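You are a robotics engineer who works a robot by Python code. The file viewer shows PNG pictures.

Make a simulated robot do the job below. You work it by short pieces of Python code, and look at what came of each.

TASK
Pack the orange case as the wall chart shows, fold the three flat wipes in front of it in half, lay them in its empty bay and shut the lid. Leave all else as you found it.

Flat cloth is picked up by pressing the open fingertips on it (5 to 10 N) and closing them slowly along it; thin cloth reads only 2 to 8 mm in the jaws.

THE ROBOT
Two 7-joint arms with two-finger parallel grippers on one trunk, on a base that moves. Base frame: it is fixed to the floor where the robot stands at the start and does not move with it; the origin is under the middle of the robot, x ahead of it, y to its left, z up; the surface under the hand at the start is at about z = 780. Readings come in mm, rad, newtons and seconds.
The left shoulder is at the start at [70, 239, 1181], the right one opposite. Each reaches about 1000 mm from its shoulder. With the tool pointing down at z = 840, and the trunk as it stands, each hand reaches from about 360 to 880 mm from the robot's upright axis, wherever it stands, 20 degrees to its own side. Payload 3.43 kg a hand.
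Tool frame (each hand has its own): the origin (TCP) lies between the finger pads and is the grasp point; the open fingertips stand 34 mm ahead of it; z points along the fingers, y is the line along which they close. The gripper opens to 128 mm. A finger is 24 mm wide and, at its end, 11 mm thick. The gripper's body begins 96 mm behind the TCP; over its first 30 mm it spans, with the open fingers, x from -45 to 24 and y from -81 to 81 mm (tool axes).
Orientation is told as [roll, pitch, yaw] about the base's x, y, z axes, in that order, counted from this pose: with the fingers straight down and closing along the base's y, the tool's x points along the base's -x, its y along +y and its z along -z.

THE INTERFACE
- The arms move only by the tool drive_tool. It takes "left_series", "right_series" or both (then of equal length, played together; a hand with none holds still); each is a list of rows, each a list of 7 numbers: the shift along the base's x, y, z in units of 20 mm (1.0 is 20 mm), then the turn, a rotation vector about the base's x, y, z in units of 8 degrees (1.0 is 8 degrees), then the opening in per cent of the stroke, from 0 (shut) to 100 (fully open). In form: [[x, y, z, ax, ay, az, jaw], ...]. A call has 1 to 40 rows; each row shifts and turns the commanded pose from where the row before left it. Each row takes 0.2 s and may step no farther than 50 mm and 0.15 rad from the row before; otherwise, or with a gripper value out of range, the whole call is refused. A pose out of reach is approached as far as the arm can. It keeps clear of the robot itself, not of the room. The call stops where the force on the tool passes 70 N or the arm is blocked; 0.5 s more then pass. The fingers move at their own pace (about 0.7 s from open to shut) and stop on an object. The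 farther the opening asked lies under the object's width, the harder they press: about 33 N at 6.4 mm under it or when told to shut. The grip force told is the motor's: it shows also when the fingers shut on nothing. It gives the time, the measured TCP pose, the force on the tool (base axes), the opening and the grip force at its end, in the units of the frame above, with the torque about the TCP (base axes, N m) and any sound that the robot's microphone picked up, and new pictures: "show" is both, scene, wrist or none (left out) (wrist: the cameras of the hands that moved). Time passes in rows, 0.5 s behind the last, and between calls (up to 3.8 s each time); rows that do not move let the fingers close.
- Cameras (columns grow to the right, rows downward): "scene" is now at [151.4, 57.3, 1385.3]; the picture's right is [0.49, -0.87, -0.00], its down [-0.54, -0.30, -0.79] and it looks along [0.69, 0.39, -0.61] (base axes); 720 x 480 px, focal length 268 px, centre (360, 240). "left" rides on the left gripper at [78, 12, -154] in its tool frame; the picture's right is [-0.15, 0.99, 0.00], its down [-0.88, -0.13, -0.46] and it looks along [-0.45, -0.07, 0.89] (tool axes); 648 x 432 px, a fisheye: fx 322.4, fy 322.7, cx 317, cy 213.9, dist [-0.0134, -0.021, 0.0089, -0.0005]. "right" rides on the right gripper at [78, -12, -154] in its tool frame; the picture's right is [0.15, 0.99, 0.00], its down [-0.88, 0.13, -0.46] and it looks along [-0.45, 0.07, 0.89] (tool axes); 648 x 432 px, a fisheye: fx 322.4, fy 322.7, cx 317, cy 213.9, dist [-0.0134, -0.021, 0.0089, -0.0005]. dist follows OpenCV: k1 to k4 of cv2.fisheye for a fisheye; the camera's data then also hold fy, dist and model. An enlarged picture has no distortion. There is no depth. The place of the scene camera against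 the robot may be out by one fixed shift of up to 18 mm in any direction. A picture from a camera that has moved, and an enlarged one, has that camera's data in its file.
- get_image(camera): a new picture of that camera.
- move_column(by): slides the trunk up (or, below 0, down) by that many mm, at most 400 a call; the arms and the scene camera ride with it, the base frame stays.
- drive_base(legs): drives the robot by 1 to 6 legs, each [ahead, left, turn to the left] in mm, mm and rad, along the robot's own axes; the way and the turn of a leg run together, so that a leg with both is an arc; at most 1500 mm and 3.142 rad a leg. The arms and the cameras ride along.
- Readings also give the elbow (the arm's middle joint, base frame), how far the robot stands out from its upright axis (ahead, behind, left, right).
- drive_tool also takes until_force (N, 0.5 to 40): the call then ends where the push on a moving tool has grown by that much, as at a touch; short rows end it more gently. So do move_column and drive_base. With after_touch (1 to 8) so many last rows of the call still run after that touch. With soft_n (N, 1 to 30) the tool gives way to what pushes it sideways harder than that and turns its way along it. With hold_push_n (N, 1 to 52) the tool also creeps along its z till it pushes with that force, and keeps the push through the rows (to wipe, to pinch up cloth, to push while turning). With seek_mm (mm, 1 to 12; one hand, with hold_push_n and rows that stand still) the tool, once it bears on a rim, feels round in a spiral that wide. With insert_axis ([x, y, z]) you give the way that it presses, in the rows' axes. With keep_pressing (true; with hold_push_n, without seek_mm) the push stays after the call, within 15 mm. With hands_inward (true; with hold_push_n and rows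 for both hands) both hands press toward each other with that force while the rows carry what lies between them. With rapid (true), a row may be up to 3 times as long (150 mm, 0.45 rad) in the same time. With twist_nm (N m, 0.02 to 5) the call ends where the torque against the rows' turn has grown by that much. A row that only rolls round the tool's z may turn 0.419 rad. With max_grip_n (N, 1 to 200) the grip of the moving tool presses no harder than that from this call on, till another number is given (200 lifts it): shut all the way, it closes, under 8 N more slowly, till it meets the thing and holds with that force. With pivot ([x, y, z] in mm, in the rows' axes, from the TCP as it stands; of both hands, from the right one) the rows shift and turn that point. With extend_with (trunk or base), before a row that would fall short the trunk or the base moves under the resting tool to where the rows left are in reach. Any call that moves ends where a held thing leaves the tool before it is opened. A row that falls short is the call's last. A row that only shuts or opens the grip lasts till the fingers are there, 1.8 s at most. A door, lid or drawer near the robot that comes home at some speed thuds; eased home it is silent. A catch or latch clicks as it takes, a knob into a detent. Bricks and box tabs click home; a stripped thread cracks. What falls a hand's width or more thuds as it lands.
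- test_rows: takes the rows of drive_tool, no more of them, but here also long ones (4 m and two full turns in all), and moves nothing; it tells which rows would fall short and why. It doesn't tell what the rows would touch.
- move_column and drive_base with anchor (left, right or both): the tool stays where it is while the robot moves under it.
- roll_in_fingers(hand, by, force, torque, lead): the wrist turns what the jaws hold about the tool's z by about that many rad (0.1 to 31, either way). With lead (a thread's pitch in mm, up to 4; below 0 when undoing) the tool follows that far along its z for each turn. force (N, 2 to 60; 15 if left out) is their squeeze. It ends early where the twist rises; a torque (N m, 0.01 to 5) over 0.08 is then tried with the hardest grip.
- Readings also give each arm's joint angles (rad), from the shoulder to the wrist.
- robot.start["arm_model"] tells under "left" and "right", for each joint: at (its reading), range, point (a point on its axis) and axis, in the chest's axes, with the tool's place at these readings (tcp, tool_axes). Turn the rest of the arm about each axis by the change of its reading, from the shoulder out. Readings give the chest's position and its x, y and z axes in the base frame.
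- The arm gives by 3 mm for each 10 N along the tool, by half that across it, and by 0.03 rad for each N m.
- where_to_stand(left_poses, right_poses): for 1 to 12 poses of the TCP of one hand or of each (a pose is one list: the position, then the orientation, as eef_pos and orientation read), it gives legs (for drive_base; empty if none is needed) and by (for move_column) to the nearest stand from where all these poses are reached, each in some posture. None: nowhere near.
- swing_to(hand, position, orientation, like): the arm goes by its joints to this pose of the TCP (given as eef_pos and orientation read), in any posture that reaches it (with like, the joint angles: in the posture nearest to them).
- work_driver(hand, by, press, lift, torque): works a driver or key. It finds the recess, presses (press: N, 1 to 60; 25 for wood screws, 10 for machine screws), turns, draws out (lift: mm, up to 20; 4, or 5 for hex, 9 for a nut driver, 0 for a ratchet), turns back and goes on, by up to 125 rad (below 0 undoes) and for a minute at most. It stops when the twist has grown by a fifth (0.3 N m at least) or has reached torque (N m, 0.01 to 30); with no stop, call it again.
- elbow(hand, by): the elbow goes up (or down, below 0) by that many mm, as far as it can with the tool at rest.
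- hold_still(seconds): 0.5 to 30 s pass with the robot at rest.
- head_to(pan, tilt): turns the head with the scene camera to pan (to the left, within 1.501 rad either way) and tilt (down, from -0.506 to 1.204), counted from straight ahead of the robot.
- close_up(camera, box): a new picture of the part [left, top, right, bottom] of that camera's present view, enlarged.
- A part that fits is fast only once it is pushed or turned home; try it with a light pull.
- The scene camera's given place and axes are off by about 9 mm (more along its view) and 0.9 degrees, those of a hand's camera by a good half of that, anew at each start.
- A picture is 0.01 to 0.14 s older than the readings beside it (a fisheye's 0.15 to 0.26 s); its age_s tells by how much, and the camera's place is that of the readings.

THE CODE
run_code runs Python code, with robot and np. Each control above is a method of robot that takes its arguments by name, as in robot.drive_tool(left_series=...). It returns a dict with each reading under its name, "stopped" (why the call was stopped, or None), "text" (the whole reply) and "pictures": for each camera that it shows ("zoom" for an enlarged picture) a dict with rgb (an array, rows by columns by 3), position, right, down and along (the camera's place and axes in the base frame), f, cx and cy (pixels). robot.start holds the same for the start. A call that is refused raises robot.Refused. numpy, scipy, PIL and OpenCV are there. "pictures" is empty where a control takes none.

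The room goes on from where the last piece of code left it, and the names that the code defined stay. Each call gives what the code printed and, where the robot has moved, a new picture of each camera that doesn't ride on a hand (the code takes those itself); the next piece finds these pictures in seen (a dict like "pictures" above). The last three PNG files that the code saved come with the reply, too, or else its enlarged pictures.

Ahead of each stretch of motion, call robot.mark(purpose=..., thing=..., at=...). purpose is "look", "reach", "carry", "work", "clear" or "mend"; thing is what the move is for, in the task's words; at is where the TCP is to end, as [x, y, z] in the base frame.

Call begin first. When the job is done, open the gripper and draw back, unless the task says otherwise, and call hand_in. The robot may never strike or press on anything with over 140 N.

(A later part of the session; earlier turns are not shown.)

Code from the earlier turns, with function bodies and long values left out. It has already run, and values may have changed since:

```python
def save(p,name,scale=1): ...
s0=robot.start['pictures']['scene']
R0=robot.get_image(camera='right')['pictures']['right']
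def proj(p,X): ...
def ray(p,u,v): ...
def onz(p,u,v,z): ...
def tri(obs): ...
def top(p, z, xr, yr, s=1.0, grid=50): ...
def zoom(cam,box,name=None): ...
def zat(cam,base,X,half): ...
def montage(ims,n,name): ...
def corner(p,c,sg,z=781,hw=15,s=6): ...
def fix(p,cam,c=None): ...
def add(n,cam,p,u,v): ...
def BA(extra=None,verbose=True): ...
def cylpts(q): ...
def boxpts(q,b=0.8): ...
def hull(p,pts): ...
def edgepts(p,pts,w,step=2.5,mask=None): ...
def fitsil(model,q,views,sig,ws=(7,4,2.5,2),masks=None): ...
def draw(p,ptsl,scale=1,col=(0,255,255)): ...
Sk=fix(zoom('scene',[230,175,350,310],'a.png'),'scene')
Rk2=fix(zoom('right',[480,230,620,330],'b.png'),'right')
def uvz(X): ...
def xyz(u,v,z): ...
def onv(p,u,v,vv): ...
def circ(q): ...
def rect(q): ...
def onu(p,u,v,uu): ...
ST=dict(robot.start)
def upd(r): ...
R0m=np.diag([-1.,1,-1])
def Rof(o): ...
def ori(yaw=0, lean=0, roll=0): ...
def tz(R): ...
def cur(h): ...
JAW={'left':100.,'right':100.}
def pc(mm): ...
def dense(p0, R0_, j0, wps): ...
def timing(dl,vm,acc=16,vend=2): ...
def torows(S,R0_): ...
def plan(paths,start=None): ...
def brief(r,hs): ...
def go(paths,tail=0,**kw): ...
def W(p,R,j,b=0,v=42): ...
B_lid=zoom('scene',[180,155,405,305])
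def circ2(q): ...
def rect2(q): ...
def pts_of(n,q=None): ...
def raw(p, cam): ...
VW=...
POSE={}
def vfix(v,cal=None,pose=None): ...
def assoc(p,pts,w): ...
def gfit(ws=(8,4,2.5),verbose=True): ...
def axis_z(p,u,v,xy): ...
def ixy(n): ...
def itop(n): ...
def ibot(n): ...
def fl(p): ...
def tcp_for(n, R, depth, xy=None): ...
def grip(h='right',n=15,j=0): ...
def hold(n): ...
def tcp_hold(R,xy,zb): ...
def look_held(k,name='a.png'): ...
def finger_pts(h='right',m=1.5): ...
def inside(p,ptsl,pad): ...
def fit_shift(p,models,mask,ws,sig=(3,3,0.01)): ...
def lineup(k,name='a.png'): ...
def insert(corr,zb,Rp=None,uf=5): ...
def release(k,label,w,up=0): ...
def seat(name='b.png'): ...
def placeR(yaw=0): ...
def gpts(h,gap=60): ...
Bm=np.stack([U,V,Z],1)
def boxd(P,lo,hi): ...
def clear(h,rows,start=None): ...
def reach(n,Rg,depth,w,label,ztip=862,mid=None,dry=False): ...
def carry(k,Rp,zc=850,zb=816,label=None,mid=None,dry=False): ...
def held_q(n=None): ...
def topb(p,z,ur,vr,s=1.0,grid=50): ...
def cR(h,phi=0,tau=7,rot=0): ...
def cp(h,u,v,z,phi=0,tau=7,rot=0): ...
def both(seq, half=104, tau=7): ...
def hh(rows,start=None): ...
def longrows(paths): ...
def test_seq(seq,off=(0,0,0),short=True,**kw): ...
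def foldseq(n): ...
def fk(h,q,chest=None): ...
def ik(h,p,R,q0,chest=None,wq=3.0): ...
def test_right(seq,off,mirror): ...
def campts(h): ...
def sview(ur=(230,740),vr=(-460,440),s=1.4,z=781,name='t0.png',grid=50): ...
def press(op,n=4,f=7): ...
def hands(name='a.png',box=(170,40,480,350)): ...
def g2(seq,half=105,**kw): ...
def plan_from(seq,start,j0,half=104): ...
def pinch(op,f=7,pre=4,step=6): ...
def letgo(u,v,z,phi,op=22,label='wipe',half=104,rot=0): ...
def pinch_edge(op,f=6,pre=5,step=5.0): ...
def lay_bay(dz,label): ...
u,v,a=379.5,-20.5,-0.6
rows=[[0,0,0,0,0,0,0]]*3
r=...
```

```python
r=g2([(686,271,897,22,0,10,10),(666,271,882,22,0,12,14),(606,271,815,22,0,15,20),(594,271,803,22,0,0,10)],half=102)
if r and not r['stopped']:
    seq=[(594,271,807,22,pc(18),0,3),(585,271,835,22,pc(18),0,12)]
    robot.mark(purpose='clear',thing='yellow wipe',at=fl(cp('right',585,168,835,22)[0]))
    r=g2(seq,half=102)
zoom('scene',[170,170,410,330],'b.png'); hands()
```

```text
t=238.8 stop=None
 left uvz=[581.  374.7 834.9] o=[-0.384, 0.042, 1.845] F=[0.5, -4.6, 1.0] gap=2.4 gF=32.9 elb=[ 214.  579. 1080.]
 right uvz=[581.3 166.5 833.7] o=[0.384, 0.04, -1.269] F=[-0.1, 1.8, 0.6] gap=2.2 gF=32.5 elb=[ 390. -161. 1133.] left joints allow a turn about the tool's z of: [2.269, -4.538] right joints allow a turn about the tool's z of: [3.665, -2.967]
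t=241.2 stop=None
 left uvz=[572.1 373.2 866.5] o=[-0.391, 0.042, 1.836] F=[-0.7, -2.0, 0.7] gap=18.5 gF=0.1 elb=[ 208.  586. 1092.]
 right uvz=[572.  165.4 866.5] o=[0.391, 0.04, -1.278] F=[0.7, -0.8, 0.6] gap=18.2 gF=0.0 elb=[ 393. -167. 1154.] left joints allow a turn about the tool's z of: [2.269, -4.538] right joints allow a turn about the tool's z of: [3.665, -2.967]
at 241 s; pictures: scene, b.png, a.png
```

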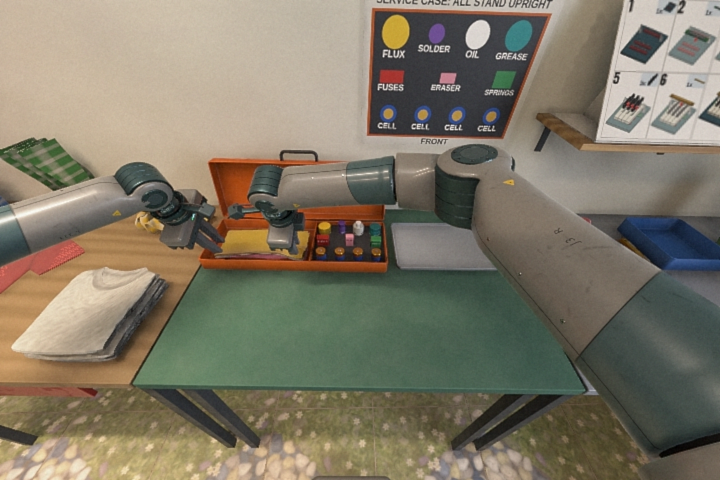

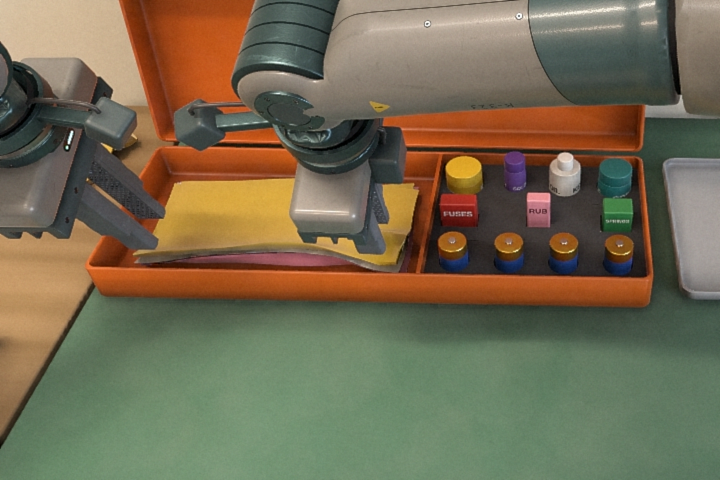

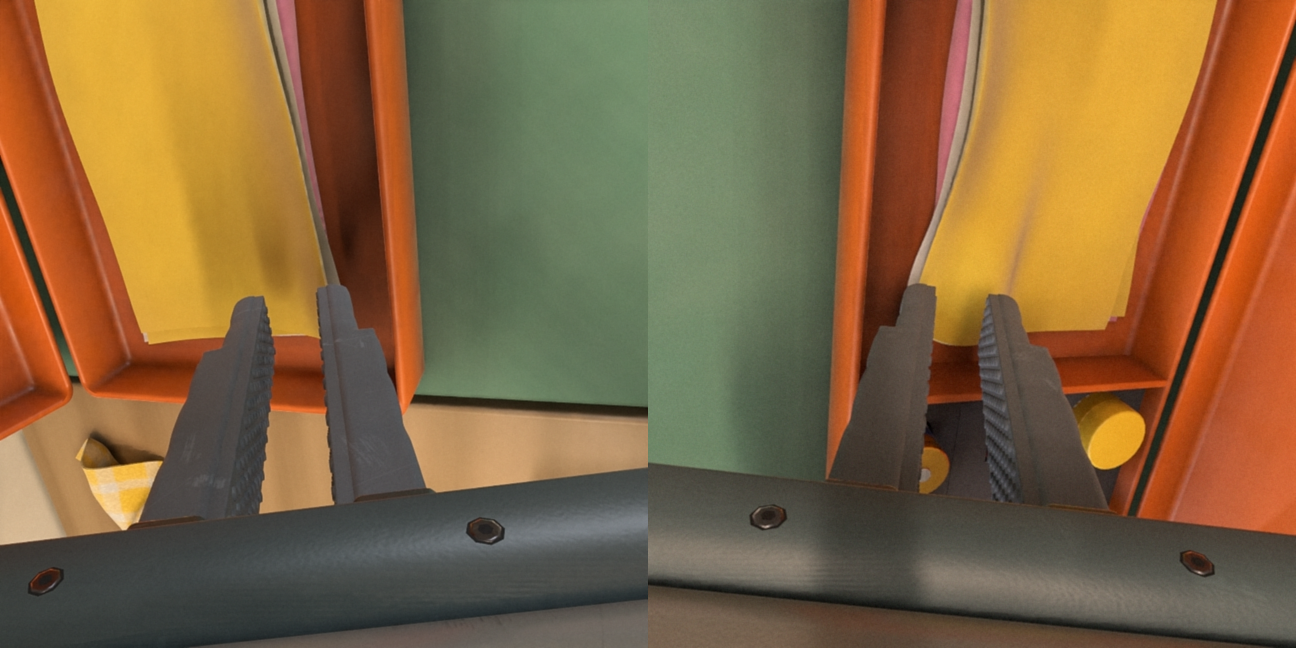

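```python
Sk_=fix(raw(Sk,'scene') ,'scene') if False else None
def refix(p,base,cam):
    q=dict(p)
    for k in('position','right','down','along'): q[k]=base[k]
    return fix(q,cam)
Skn=refix(Sk,s0,'scene'); Rk2n=fix(refix(Rk2,R0,'right'),'right',POSE['r0']); BL=fix(B_lid,'scene1')
for n,o in {'hL':[(Skn,523,71),(Rk2n,414,294)],'hR':[(Skn,650,89),(Rk2n,199,314)],'lidBR':[(vfix(VW[0]),620,96),(vfix(VW[3]),92,577)],'BRrim':[(vfix(VW[0]),615,115),(vfix(VW[3]),92,557)],'FRrim':[(vfix(VW[0]),606,427),(vfix(VW[3]),56,203)]}.items():
    X,e=tri(o); print(n,uvz(X).round(1),np.round(e,1))
def barfit(obs):
    # line along v through (u,z); obs: (pic,px,py) on the bar's middle line
    A=[];b=[]
    for p,x,y in obs:
        d=ray(p,x,y)@Bm; o=p['position']@Bm; nn=np.array([-d[2],d[0]]); nn/=np.linalg.norm(nn); A.append(nn); b.append(nn@o[[0,2]])
    s=np.linalg.lstsq(np.array(A),np.array(b),rcond=None)[0]; return s,(np.array(A)@s-b).round(1)
print(barfit([(Skn,560,44),(Skn,620,53),(Rk2n,300,353),(Rk2n,400,343)]))
Hz=fix(zoom('scene',[265,135,335,181],'a.png'),'scene1')
zoom('left',[150,0,648,432],'b.png');
```

```text
hL [778.9 215.9 991.6] [0.8 0.8]
hR [779.1 115.7 991.1] [0.5 0.5]
lidBR [727.4 -86.9 824.1] [0.8 0.8]
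BRrim [717.7 -85.6 820.7] [0.7 0.7]
FRrim [546.1 -87.  821.4] [1.1 1.1]
(array([ 786.66596587, 1013.58587701]), array([-0.3,  0.3, -0.1,  0.1]))
at 241 s; pictures: a.png, b.png
```

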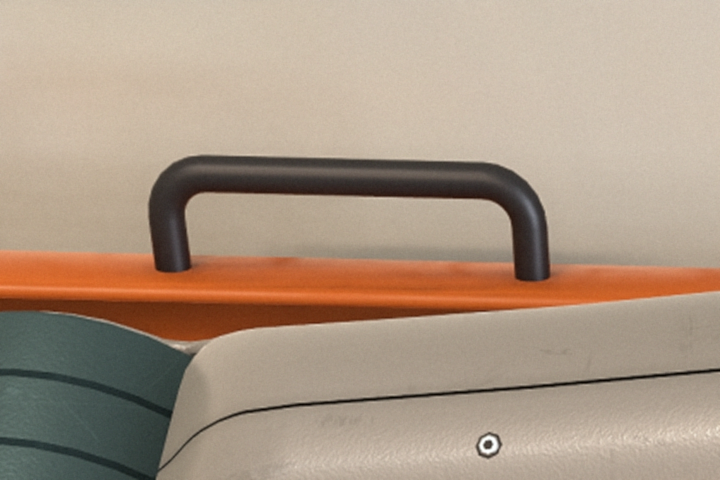

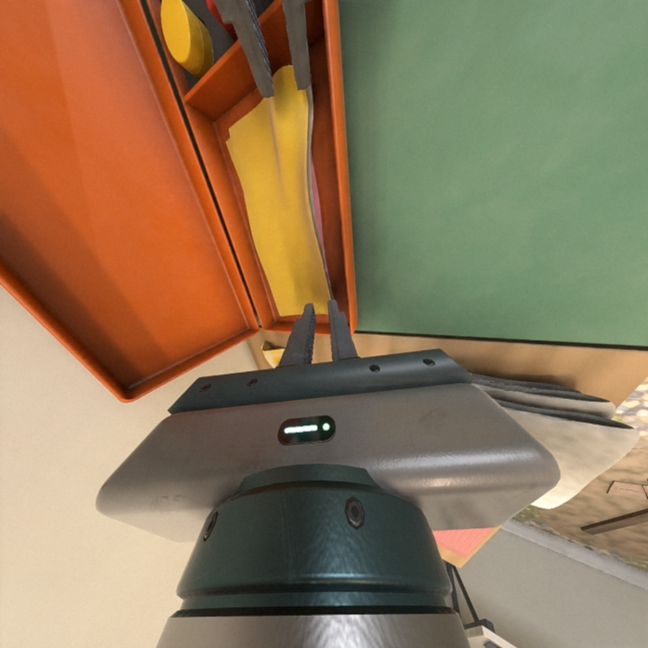

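```python
BAR=np.array([786.7,166,1013.6]); HG=np.array([724.,821.5])
def barpose(bu,bz,phi,e):
    R=cR('left',phi,0); return xyz(bu,166,bz)+(e-34)*tz(R),R
def arc(ang):
    r_=np.hypot(BAR[0]-HG[0],BAR[2]-HG[1]); return HG[0]-r_*np.cos(np.radians(ang)),HG[1]+r_*np.sin(np.radians(ang))
A0=np.degrees(np.arctan2(BAR[2]-HG[1],HG[0]-BAR[0])); print(A0,arc(6))
pre,Rpre=barpose(BAR[0],BAR[2],22,-30)
pl,Rl=cur('left'); pr,Rr_=cur('right')
pth={'left':[W(pl+xyz(-5,0,70),Rl,pc(22),40,30),W(xyz(680,250,1085),Rpre,pc(30),70,36),W(pre,Rpre,pc(30),0,24)],
     'right':[W(pr+xyz(-12,-5,50),Rr_,pc(22),30,36),W(xyz(430,-190,1000),ori(-60,0),100,0,42)]}
rows=plan(pth); print(len(rows['left_series']),robot.test_rows(**rows)['text'],hh(rows),clear('left',rows['left_series']))
def phi_of(a): return 22+(A0-a)/(A0-6)*40
later=[W(*barpose(*arc(a),phi_of(a),9),0) for a in np.linspace(A0,4,9)]
print(robot.test_rows(**longrows({'left':pth['left']+later,'right':pth['right']+[pth['right'][-1]]*10}))['text'])
```

```text
108.07629448079348 (np.float64(523.0334783053605), np.float64(842.6224325767181))
15 every row is in reach 21 {'lid': 35, 'shelf': 553, 'wall': 41}
left hand would fall short: row 12 (row 12: joint 3, 5 at its end (1 is at the shoulder); short by 49.0 mm and 0.105 rad; another posture of the arm reaches the last pose; with extend_with the robot looks for a place from which the rows are in reach)
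at 241 s; pictures: scene
```

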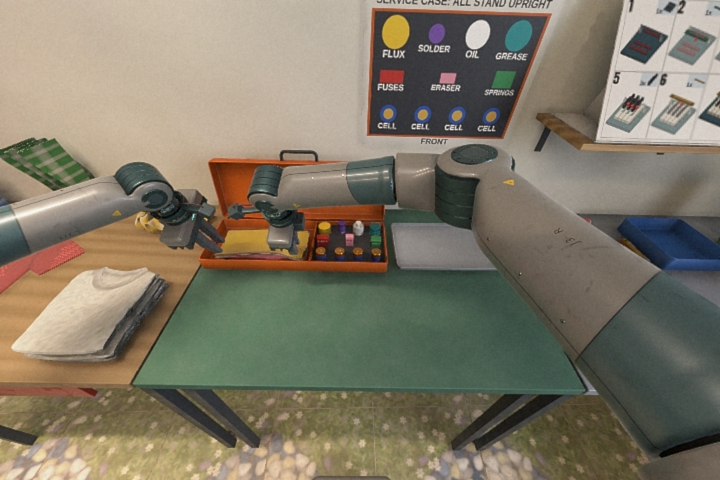

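```python
for pe in (56,52,48,44):
    phi_of=lambda a: 22+(A0-a)/(A0-6)*(pe-22)
    later=[W(*barpose(*arc(a),phi_of(a),9),0) for a in np.linspace(A0,3,14)]+[W(*barpose(*arc(6),pe,-35),0),W(xyz(440,230,980),cR('left',15,0),0)]
    print(pe,robot.test_rows(**longrows({'left':pth['left']+later,'right':pth['right']+[pth['right'][-1]]*17}))['text'])
```

```text
56 left hand would fall short: row 17, 18 (row 17: joint 3, 5 at its end (1 is at the shoulder); short by 27.0 mm and 0.052 rad; another posture of the arm reaches the last pose; with extend_with the robot looks for a place from which the rows are in reach)
52 every row is in reach
48 every row is in reach
44 every row is in reach
at 241 s; pictures: scene
```

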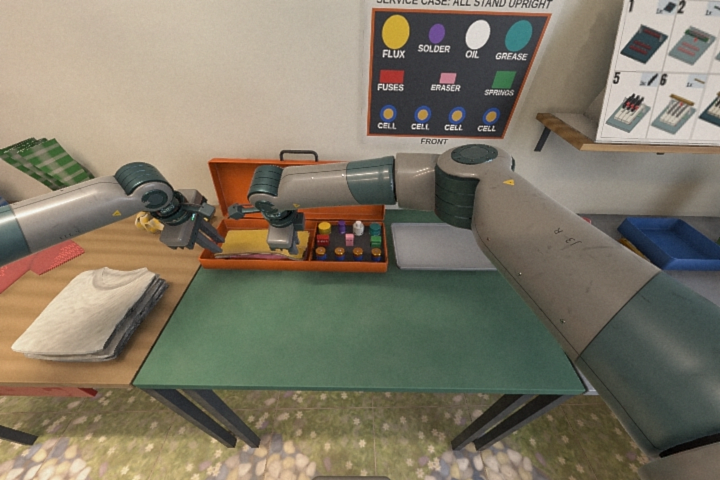

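```python
robot.mark(purpose='reach',thing='lid handle',at=fl(barpose(BAR[0],BAR[2],22,9)[0]))
r=go(pth,max_grip_n=12)
zoom('scene',[190,185,400,295],'a.png')
LH=zoom('left',[215,90,435,310],'b.png')
```

```text
t=245.5 stop=None
 left uvz=[ 763.3  165.9 1073.3] o=[-0.379, -0.007, 1.855] F=[-0.2, -2.5, 1.1] gap=30.5 gF=0.1 elb=[ 388.  330. 1207.]
 right uvz=[ 430.3 -189.2 1001. ] o=[-0.002, -0.002, -0.763] F=[0.4, 0.2, 0.0] gap=126.2 gF=0.0 elb=[ 303. -503. 1243.] left joints allow a turn about the tool's z of: [1.92, -4.189] right joints allow a turn about the tool's z of: [3.84, -2.094]
at 246 s; pictures: scene, a.png, b.png
```

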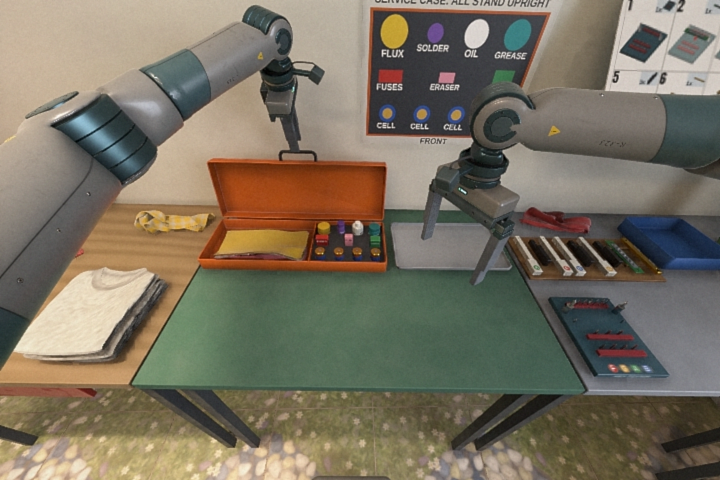

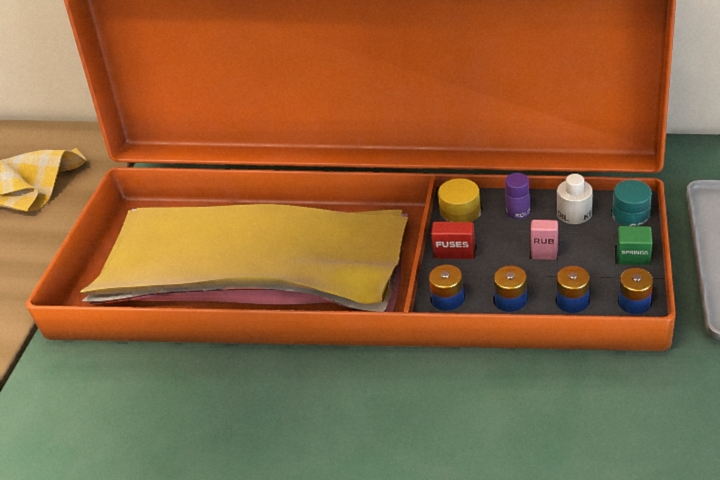

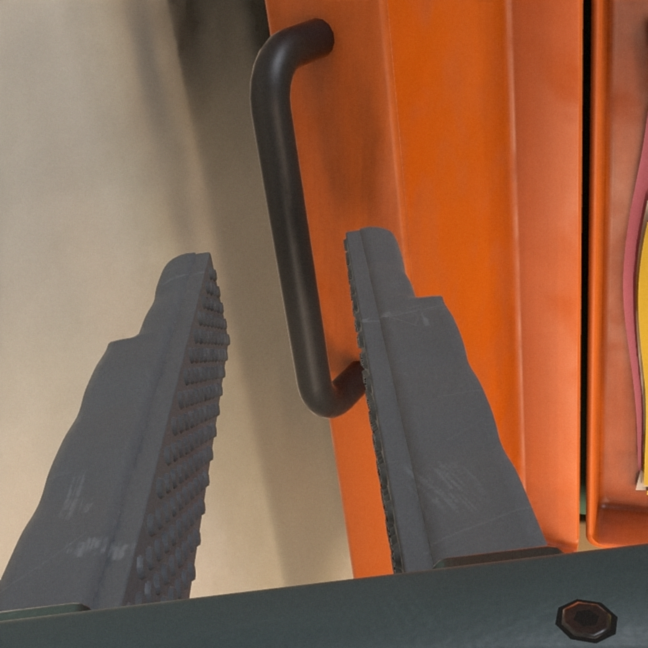

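```python
pos,R=cur('left'); q=fix(LH,'left',np.zeros(6)); T=[]
for uv in [(210,253),(346,233)]:
    d=R.inv().apply(ray(q,*uv))*[-1,1,-1]; oo=R.inv().apply(q['position']-pos)*[-1,1,-1]; T.append(oo+d*(34-oo[2])/d[2])
T=np.array(T); print(T.round(1)); offc=np.array([11.5,0,34])-T.mean(0); print(offc)
q=dict(q); q['position']=q['position']+R.apply(R0m@offc)
s,e=barfit([(Skn,560,44),(Skn,620,53),(Rk2n,300,353),(Rk2n,400,343),(q,272,120),(q,293,250),(q,311,370)]); print(s,e)
print(barfit([(Hz,260,174),(Hz,440,179),(q,272,120),(q,293,250),(q,311,370)]))
```

```text
[[ 14.2 -17.9  34. ]
 [ 14.4  13.6  34. ]]
[-2.82969037  2.15971891  0.        ]
[ 785.08136509 1014.6119618 ] [-0.2  0.4 -0.3 -0.   0.1  0.2 -0.2]
(array([ 785.09650005, 1014.5048051 ]), array([-0.1,  0.1,  0.1,  0.1, -0.2]))
at 246 s; pictures: none, as the robot has not moved
```

```python
BAR=np.array([785.1,166,1014.6]); A0=np.degrees(np.arctan2(BAR[2]-HG[1],HG[0]-BAR[0]))
g,Rg=barpose(BAR[0],BAR[2],22,10)
r=go({'left':[W(g,Rg,pc(24),0,12)]})
if r['stopped'] is None: grip('left',12)
zoom('left',[215,90,435,310],'b.png');
```

```text
t=246.8 stop=None
 left uvz=[ 776.1  166.  1036.3] o=[-0.386, 0.002, 1.857] F=[-0.1, -1.9, 0.8] gap=25.0 gF=0.2 elb=[ 391.  325. 1188.] left joints allow a turn about the tool's z of: [1.92, -4.189]
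t=248.2 stop=None
 left uvz=[ 775.6  165.8 1036. ] o=[-0.38, -0.002, 1.85] F=[-1.8, -2.7, 1.5] gap=9.8 gF=18.1 elb=[ 391.  324. 1189.] left joints allow a turn about the tool's z of: [1.92, -4.189]
at 248 s; pictures: scene, b.png
```

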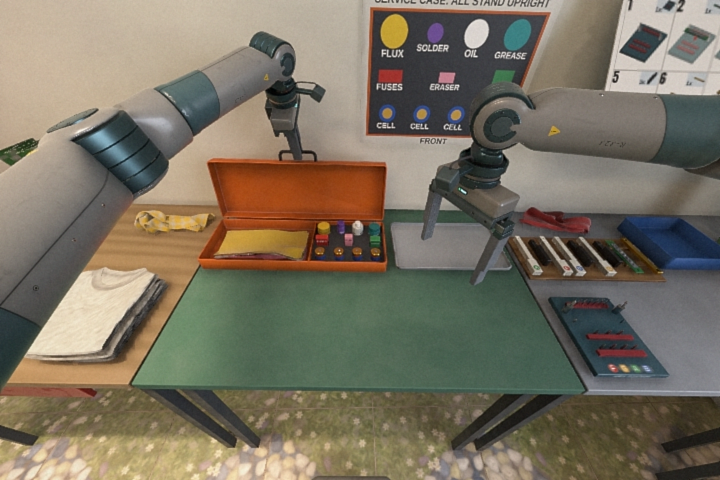

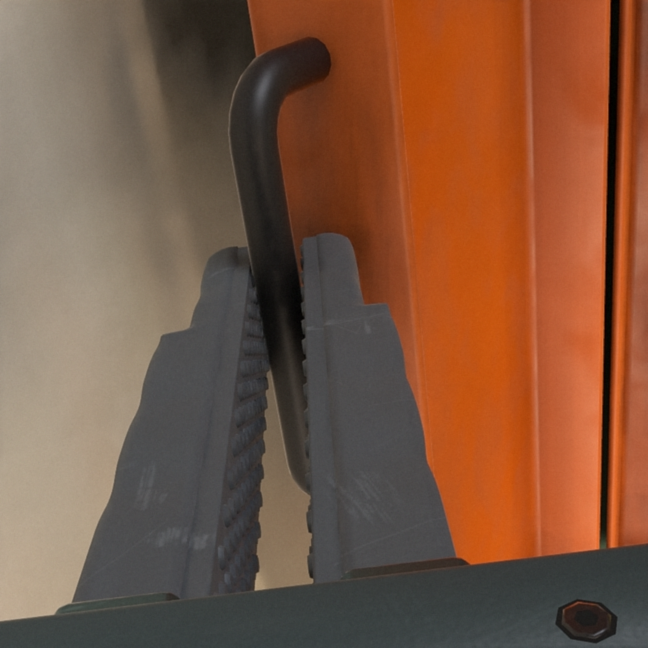

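```python
phi_of=lambda a: 22+(A0-a)/(A0-6)*26
def arcrows(angs,e=10):
    pos,R=cur('left'); rows=[]
    for a in angs:
        p,Rn=barpose(*arc(a),phi_of(a),e); rows.append([*map(float,(p-pos)/20),*map(float,np.degrees((Rn*R.inv()).as_rotvec())/8),0]); pos,R=p,Rn
    return rows
def ease(a0,a1,n): t=np.linspace(0,1,n+1)[1:]; return a0+(a1-a0)*(t*t*(3-2*t)*0.7+0.3*t)
robot.mark(purpose='work',thing='lid',at=fl(barpose(*arc(6),48,10)[0]))
r=upd(robot.drive_tool(left_series=arcrows(ease(A0,55,12)))); brief(r,['left']); print(r['left_torque'])
zoom('left',[215,90,435,310],'b.png'); zoom('scene',[170,140,410,300],'a.png');
```

```text
t=251.2 stop=None
 left uvz=[ 594.   168.  1008.3] o=[-0.627, 0.007, 1.864] F=[3.7, -0.8, -4.1] gap=9.8 gF=17.8 elb=[ 327.  475. 1136.] left joints allow a turn about the tool's z of: [3.142, -3.84]
[0.45, 0.13, 0.49]
at 251 s; pictures: scene, b.png, a.png
```

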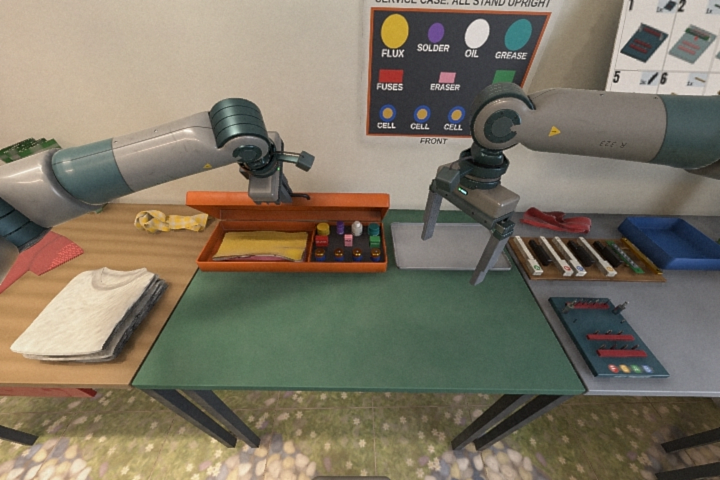

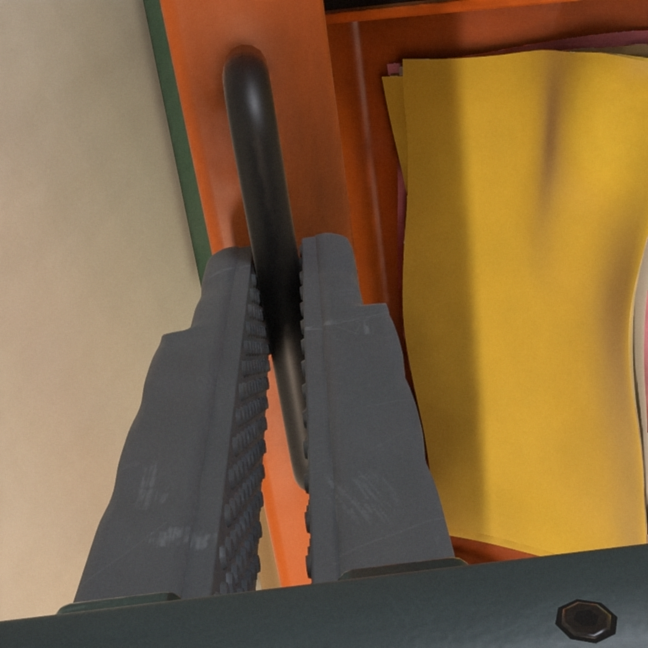

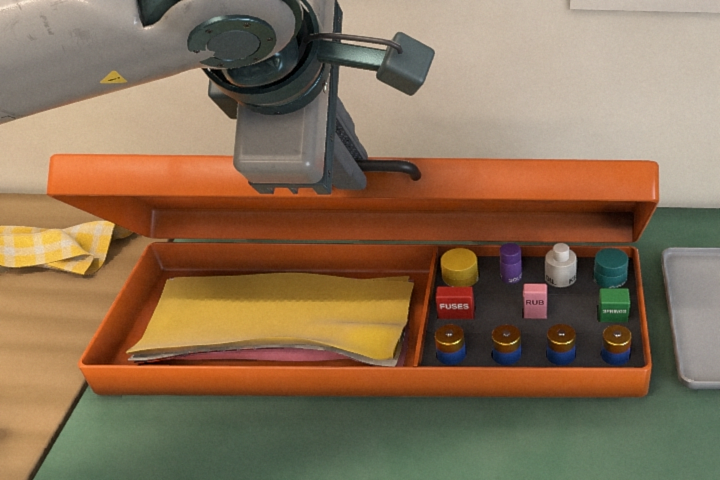

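```python
sp,im=sview((520,640),(-120,450),2,z=821,grid=20,name=None); im0=topb(BL,821,(520,640),(-120,450),2,20); montage([im0,im],1,'t0.png')
r=upd(robot.drive_tool(left_series=arcrows(ease(55,13,10)))); brief(r,['left']); print(r['left_torque'])
if r['stopped'] is None:
    r=upd(robot.drive_tool(left_series=arcrows(np.linspace(13,2,12)[1:]),until_force=12)); brief(r,['left']); print(r['left_torque'])
pos,R=cur('left'); b=uvz(pos+24*tz(R)); print('bar',b.round(1),np.degrees(np.arctan2(b[2]-HG[1],HG[0]-b[0])))
zoom('left',[215,90,435,310],'b.png'); zoom('scene',[170,170,410,330],'a.png');
```

```text
t=253.7 stop=None
 left uvz=[507.7 166.7 886.5] o=[-0.808, 0.01, 1.861] F=[-5.1, -0.1, 1.1] gap=9.8 gF=17.9 elb=[ 283.  502. 1045.] left joints allow a turn about the tool's z of: [3.665, -3.491]
[0.25, -0.07, 0.7]
t=256.6 stop=stopped in row 11 (left hand): the force on the tool changed by as much as was asked; the commanded pose now lies on the row's line, as far along as the tool got
 left uvz=[502.3 166.2 855.7] o=[-0.852, 0.002, 1.869] F=[-3.6, -0.9, -0.3] gap=9.8 gF=17.7 elb=[ 287.  498. 1049.] left joints allow a turn about the tool's z of: [3.84, -2.967] heard: thud stopped in row 11 (left hand): the force on the tool changed by as much as was asked; the commanded pose now lies on the row's line, as far along as the tool got
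[0.12, 0.22, 0.78]
bar [520.4 166.4 839.9] 5.162926330463454
at 257 s; pictures: scene, t0.png, b.png, a.png
```

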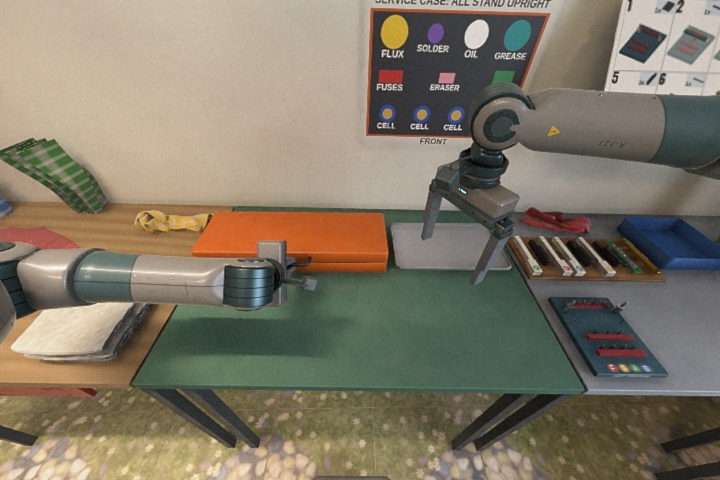

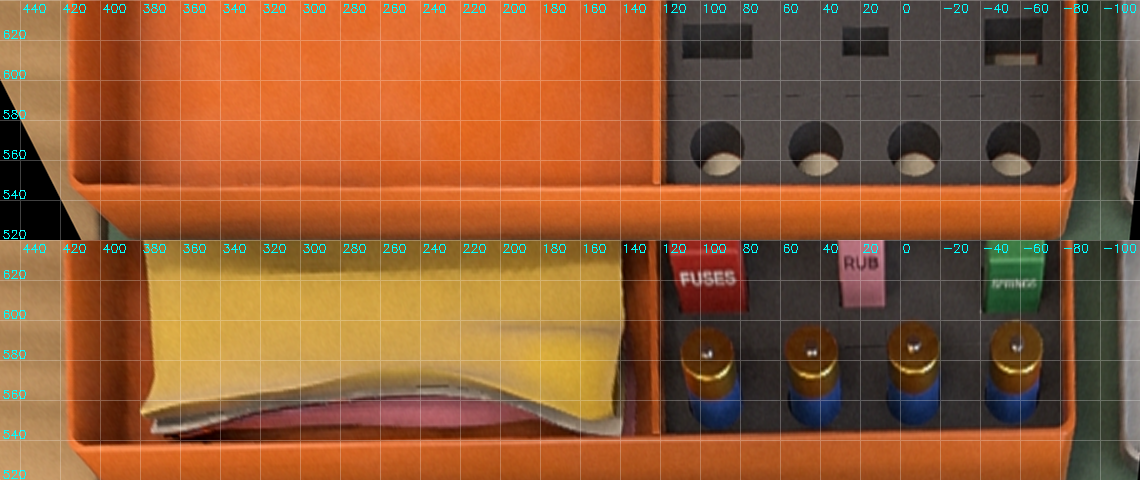

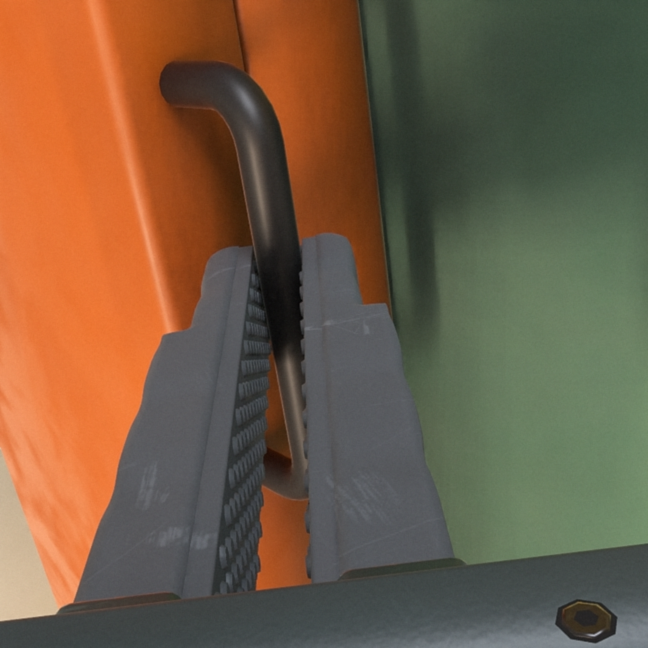

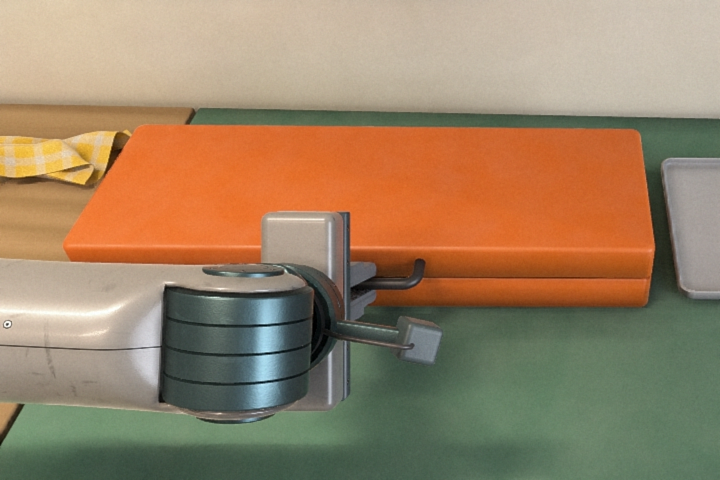

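```python
pos,R=cur('left'); end=xyz(430,250,1000)
robot.mark(purpose='clear',thing='lid handle',at=fl(end))
r=upd(robot.drive_tool(left_series=[[*map(float,-2*tz(R)/20),0,0,0,pc(20)],[0,0,0,0,0,0,pc(20)]])); JAW['left']=pc(20); brief(r,['left'])
pos,R=cur('left')
pth={'left':[W(pos-38*tz(R),R,pc(22),14,14),W(end,cR('left',10,0),100,0,36)]}
rows=plan(pth); t=robot.test_rows(**rows)['text']; print(t)
if 'every row' in t and ST['left_finger_gap']>15: r=go(pth)
zoom('scene',[170,180,410,300],'a.png'); zoom('right',[330,0,648,320],'b.png');
```

```text
t=257.2 stop=None
 left uvz=[503.3 163.6 855.9] o=[-0.853, -0.014, 1.845] F=[-3.0, -3.8, 2.7] gap=19.7 gF=0.0 elb=[ 288.  498. 1050.] left joints allow a turn about the tool's z of: [3.84, -3.142]
every row is in reach
t=260.4 stop=None
 left uvz=[430.8 250.4 998.6] o=[-0.171, -0.002, 1.855] F=[0.5, -0.7, 0.7] gap=127.7 gF=0.0 elb=[ 258.  558. 1180.] left joints allow a turn about the tool's z of: [2.618, -3.316]
at 260 s; pictures: scene, a.png, b.png
```

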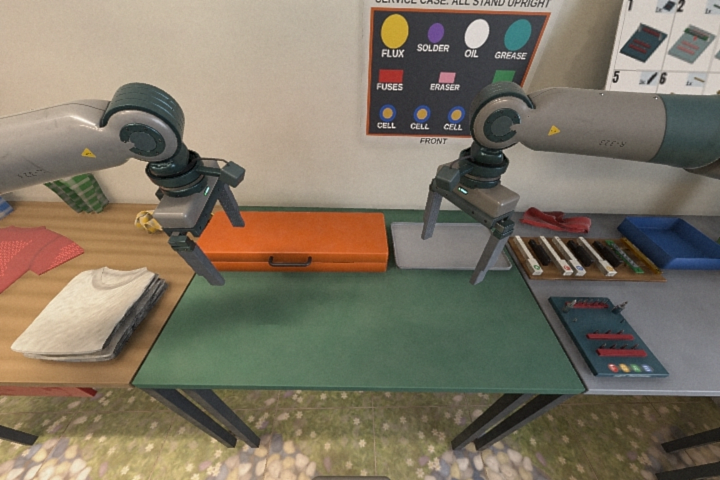

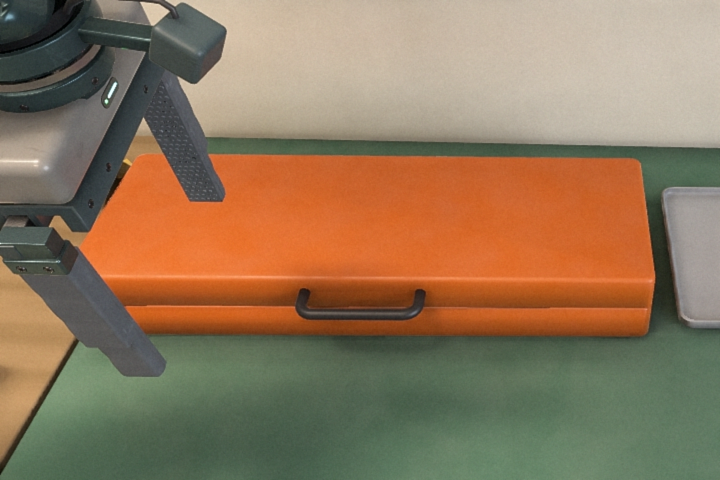

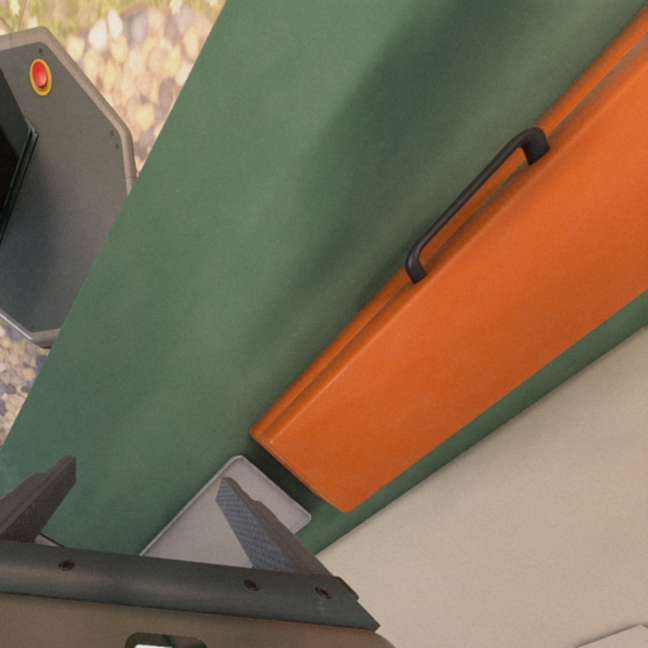

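Request:
hand_in()

```text
Handed in.
```

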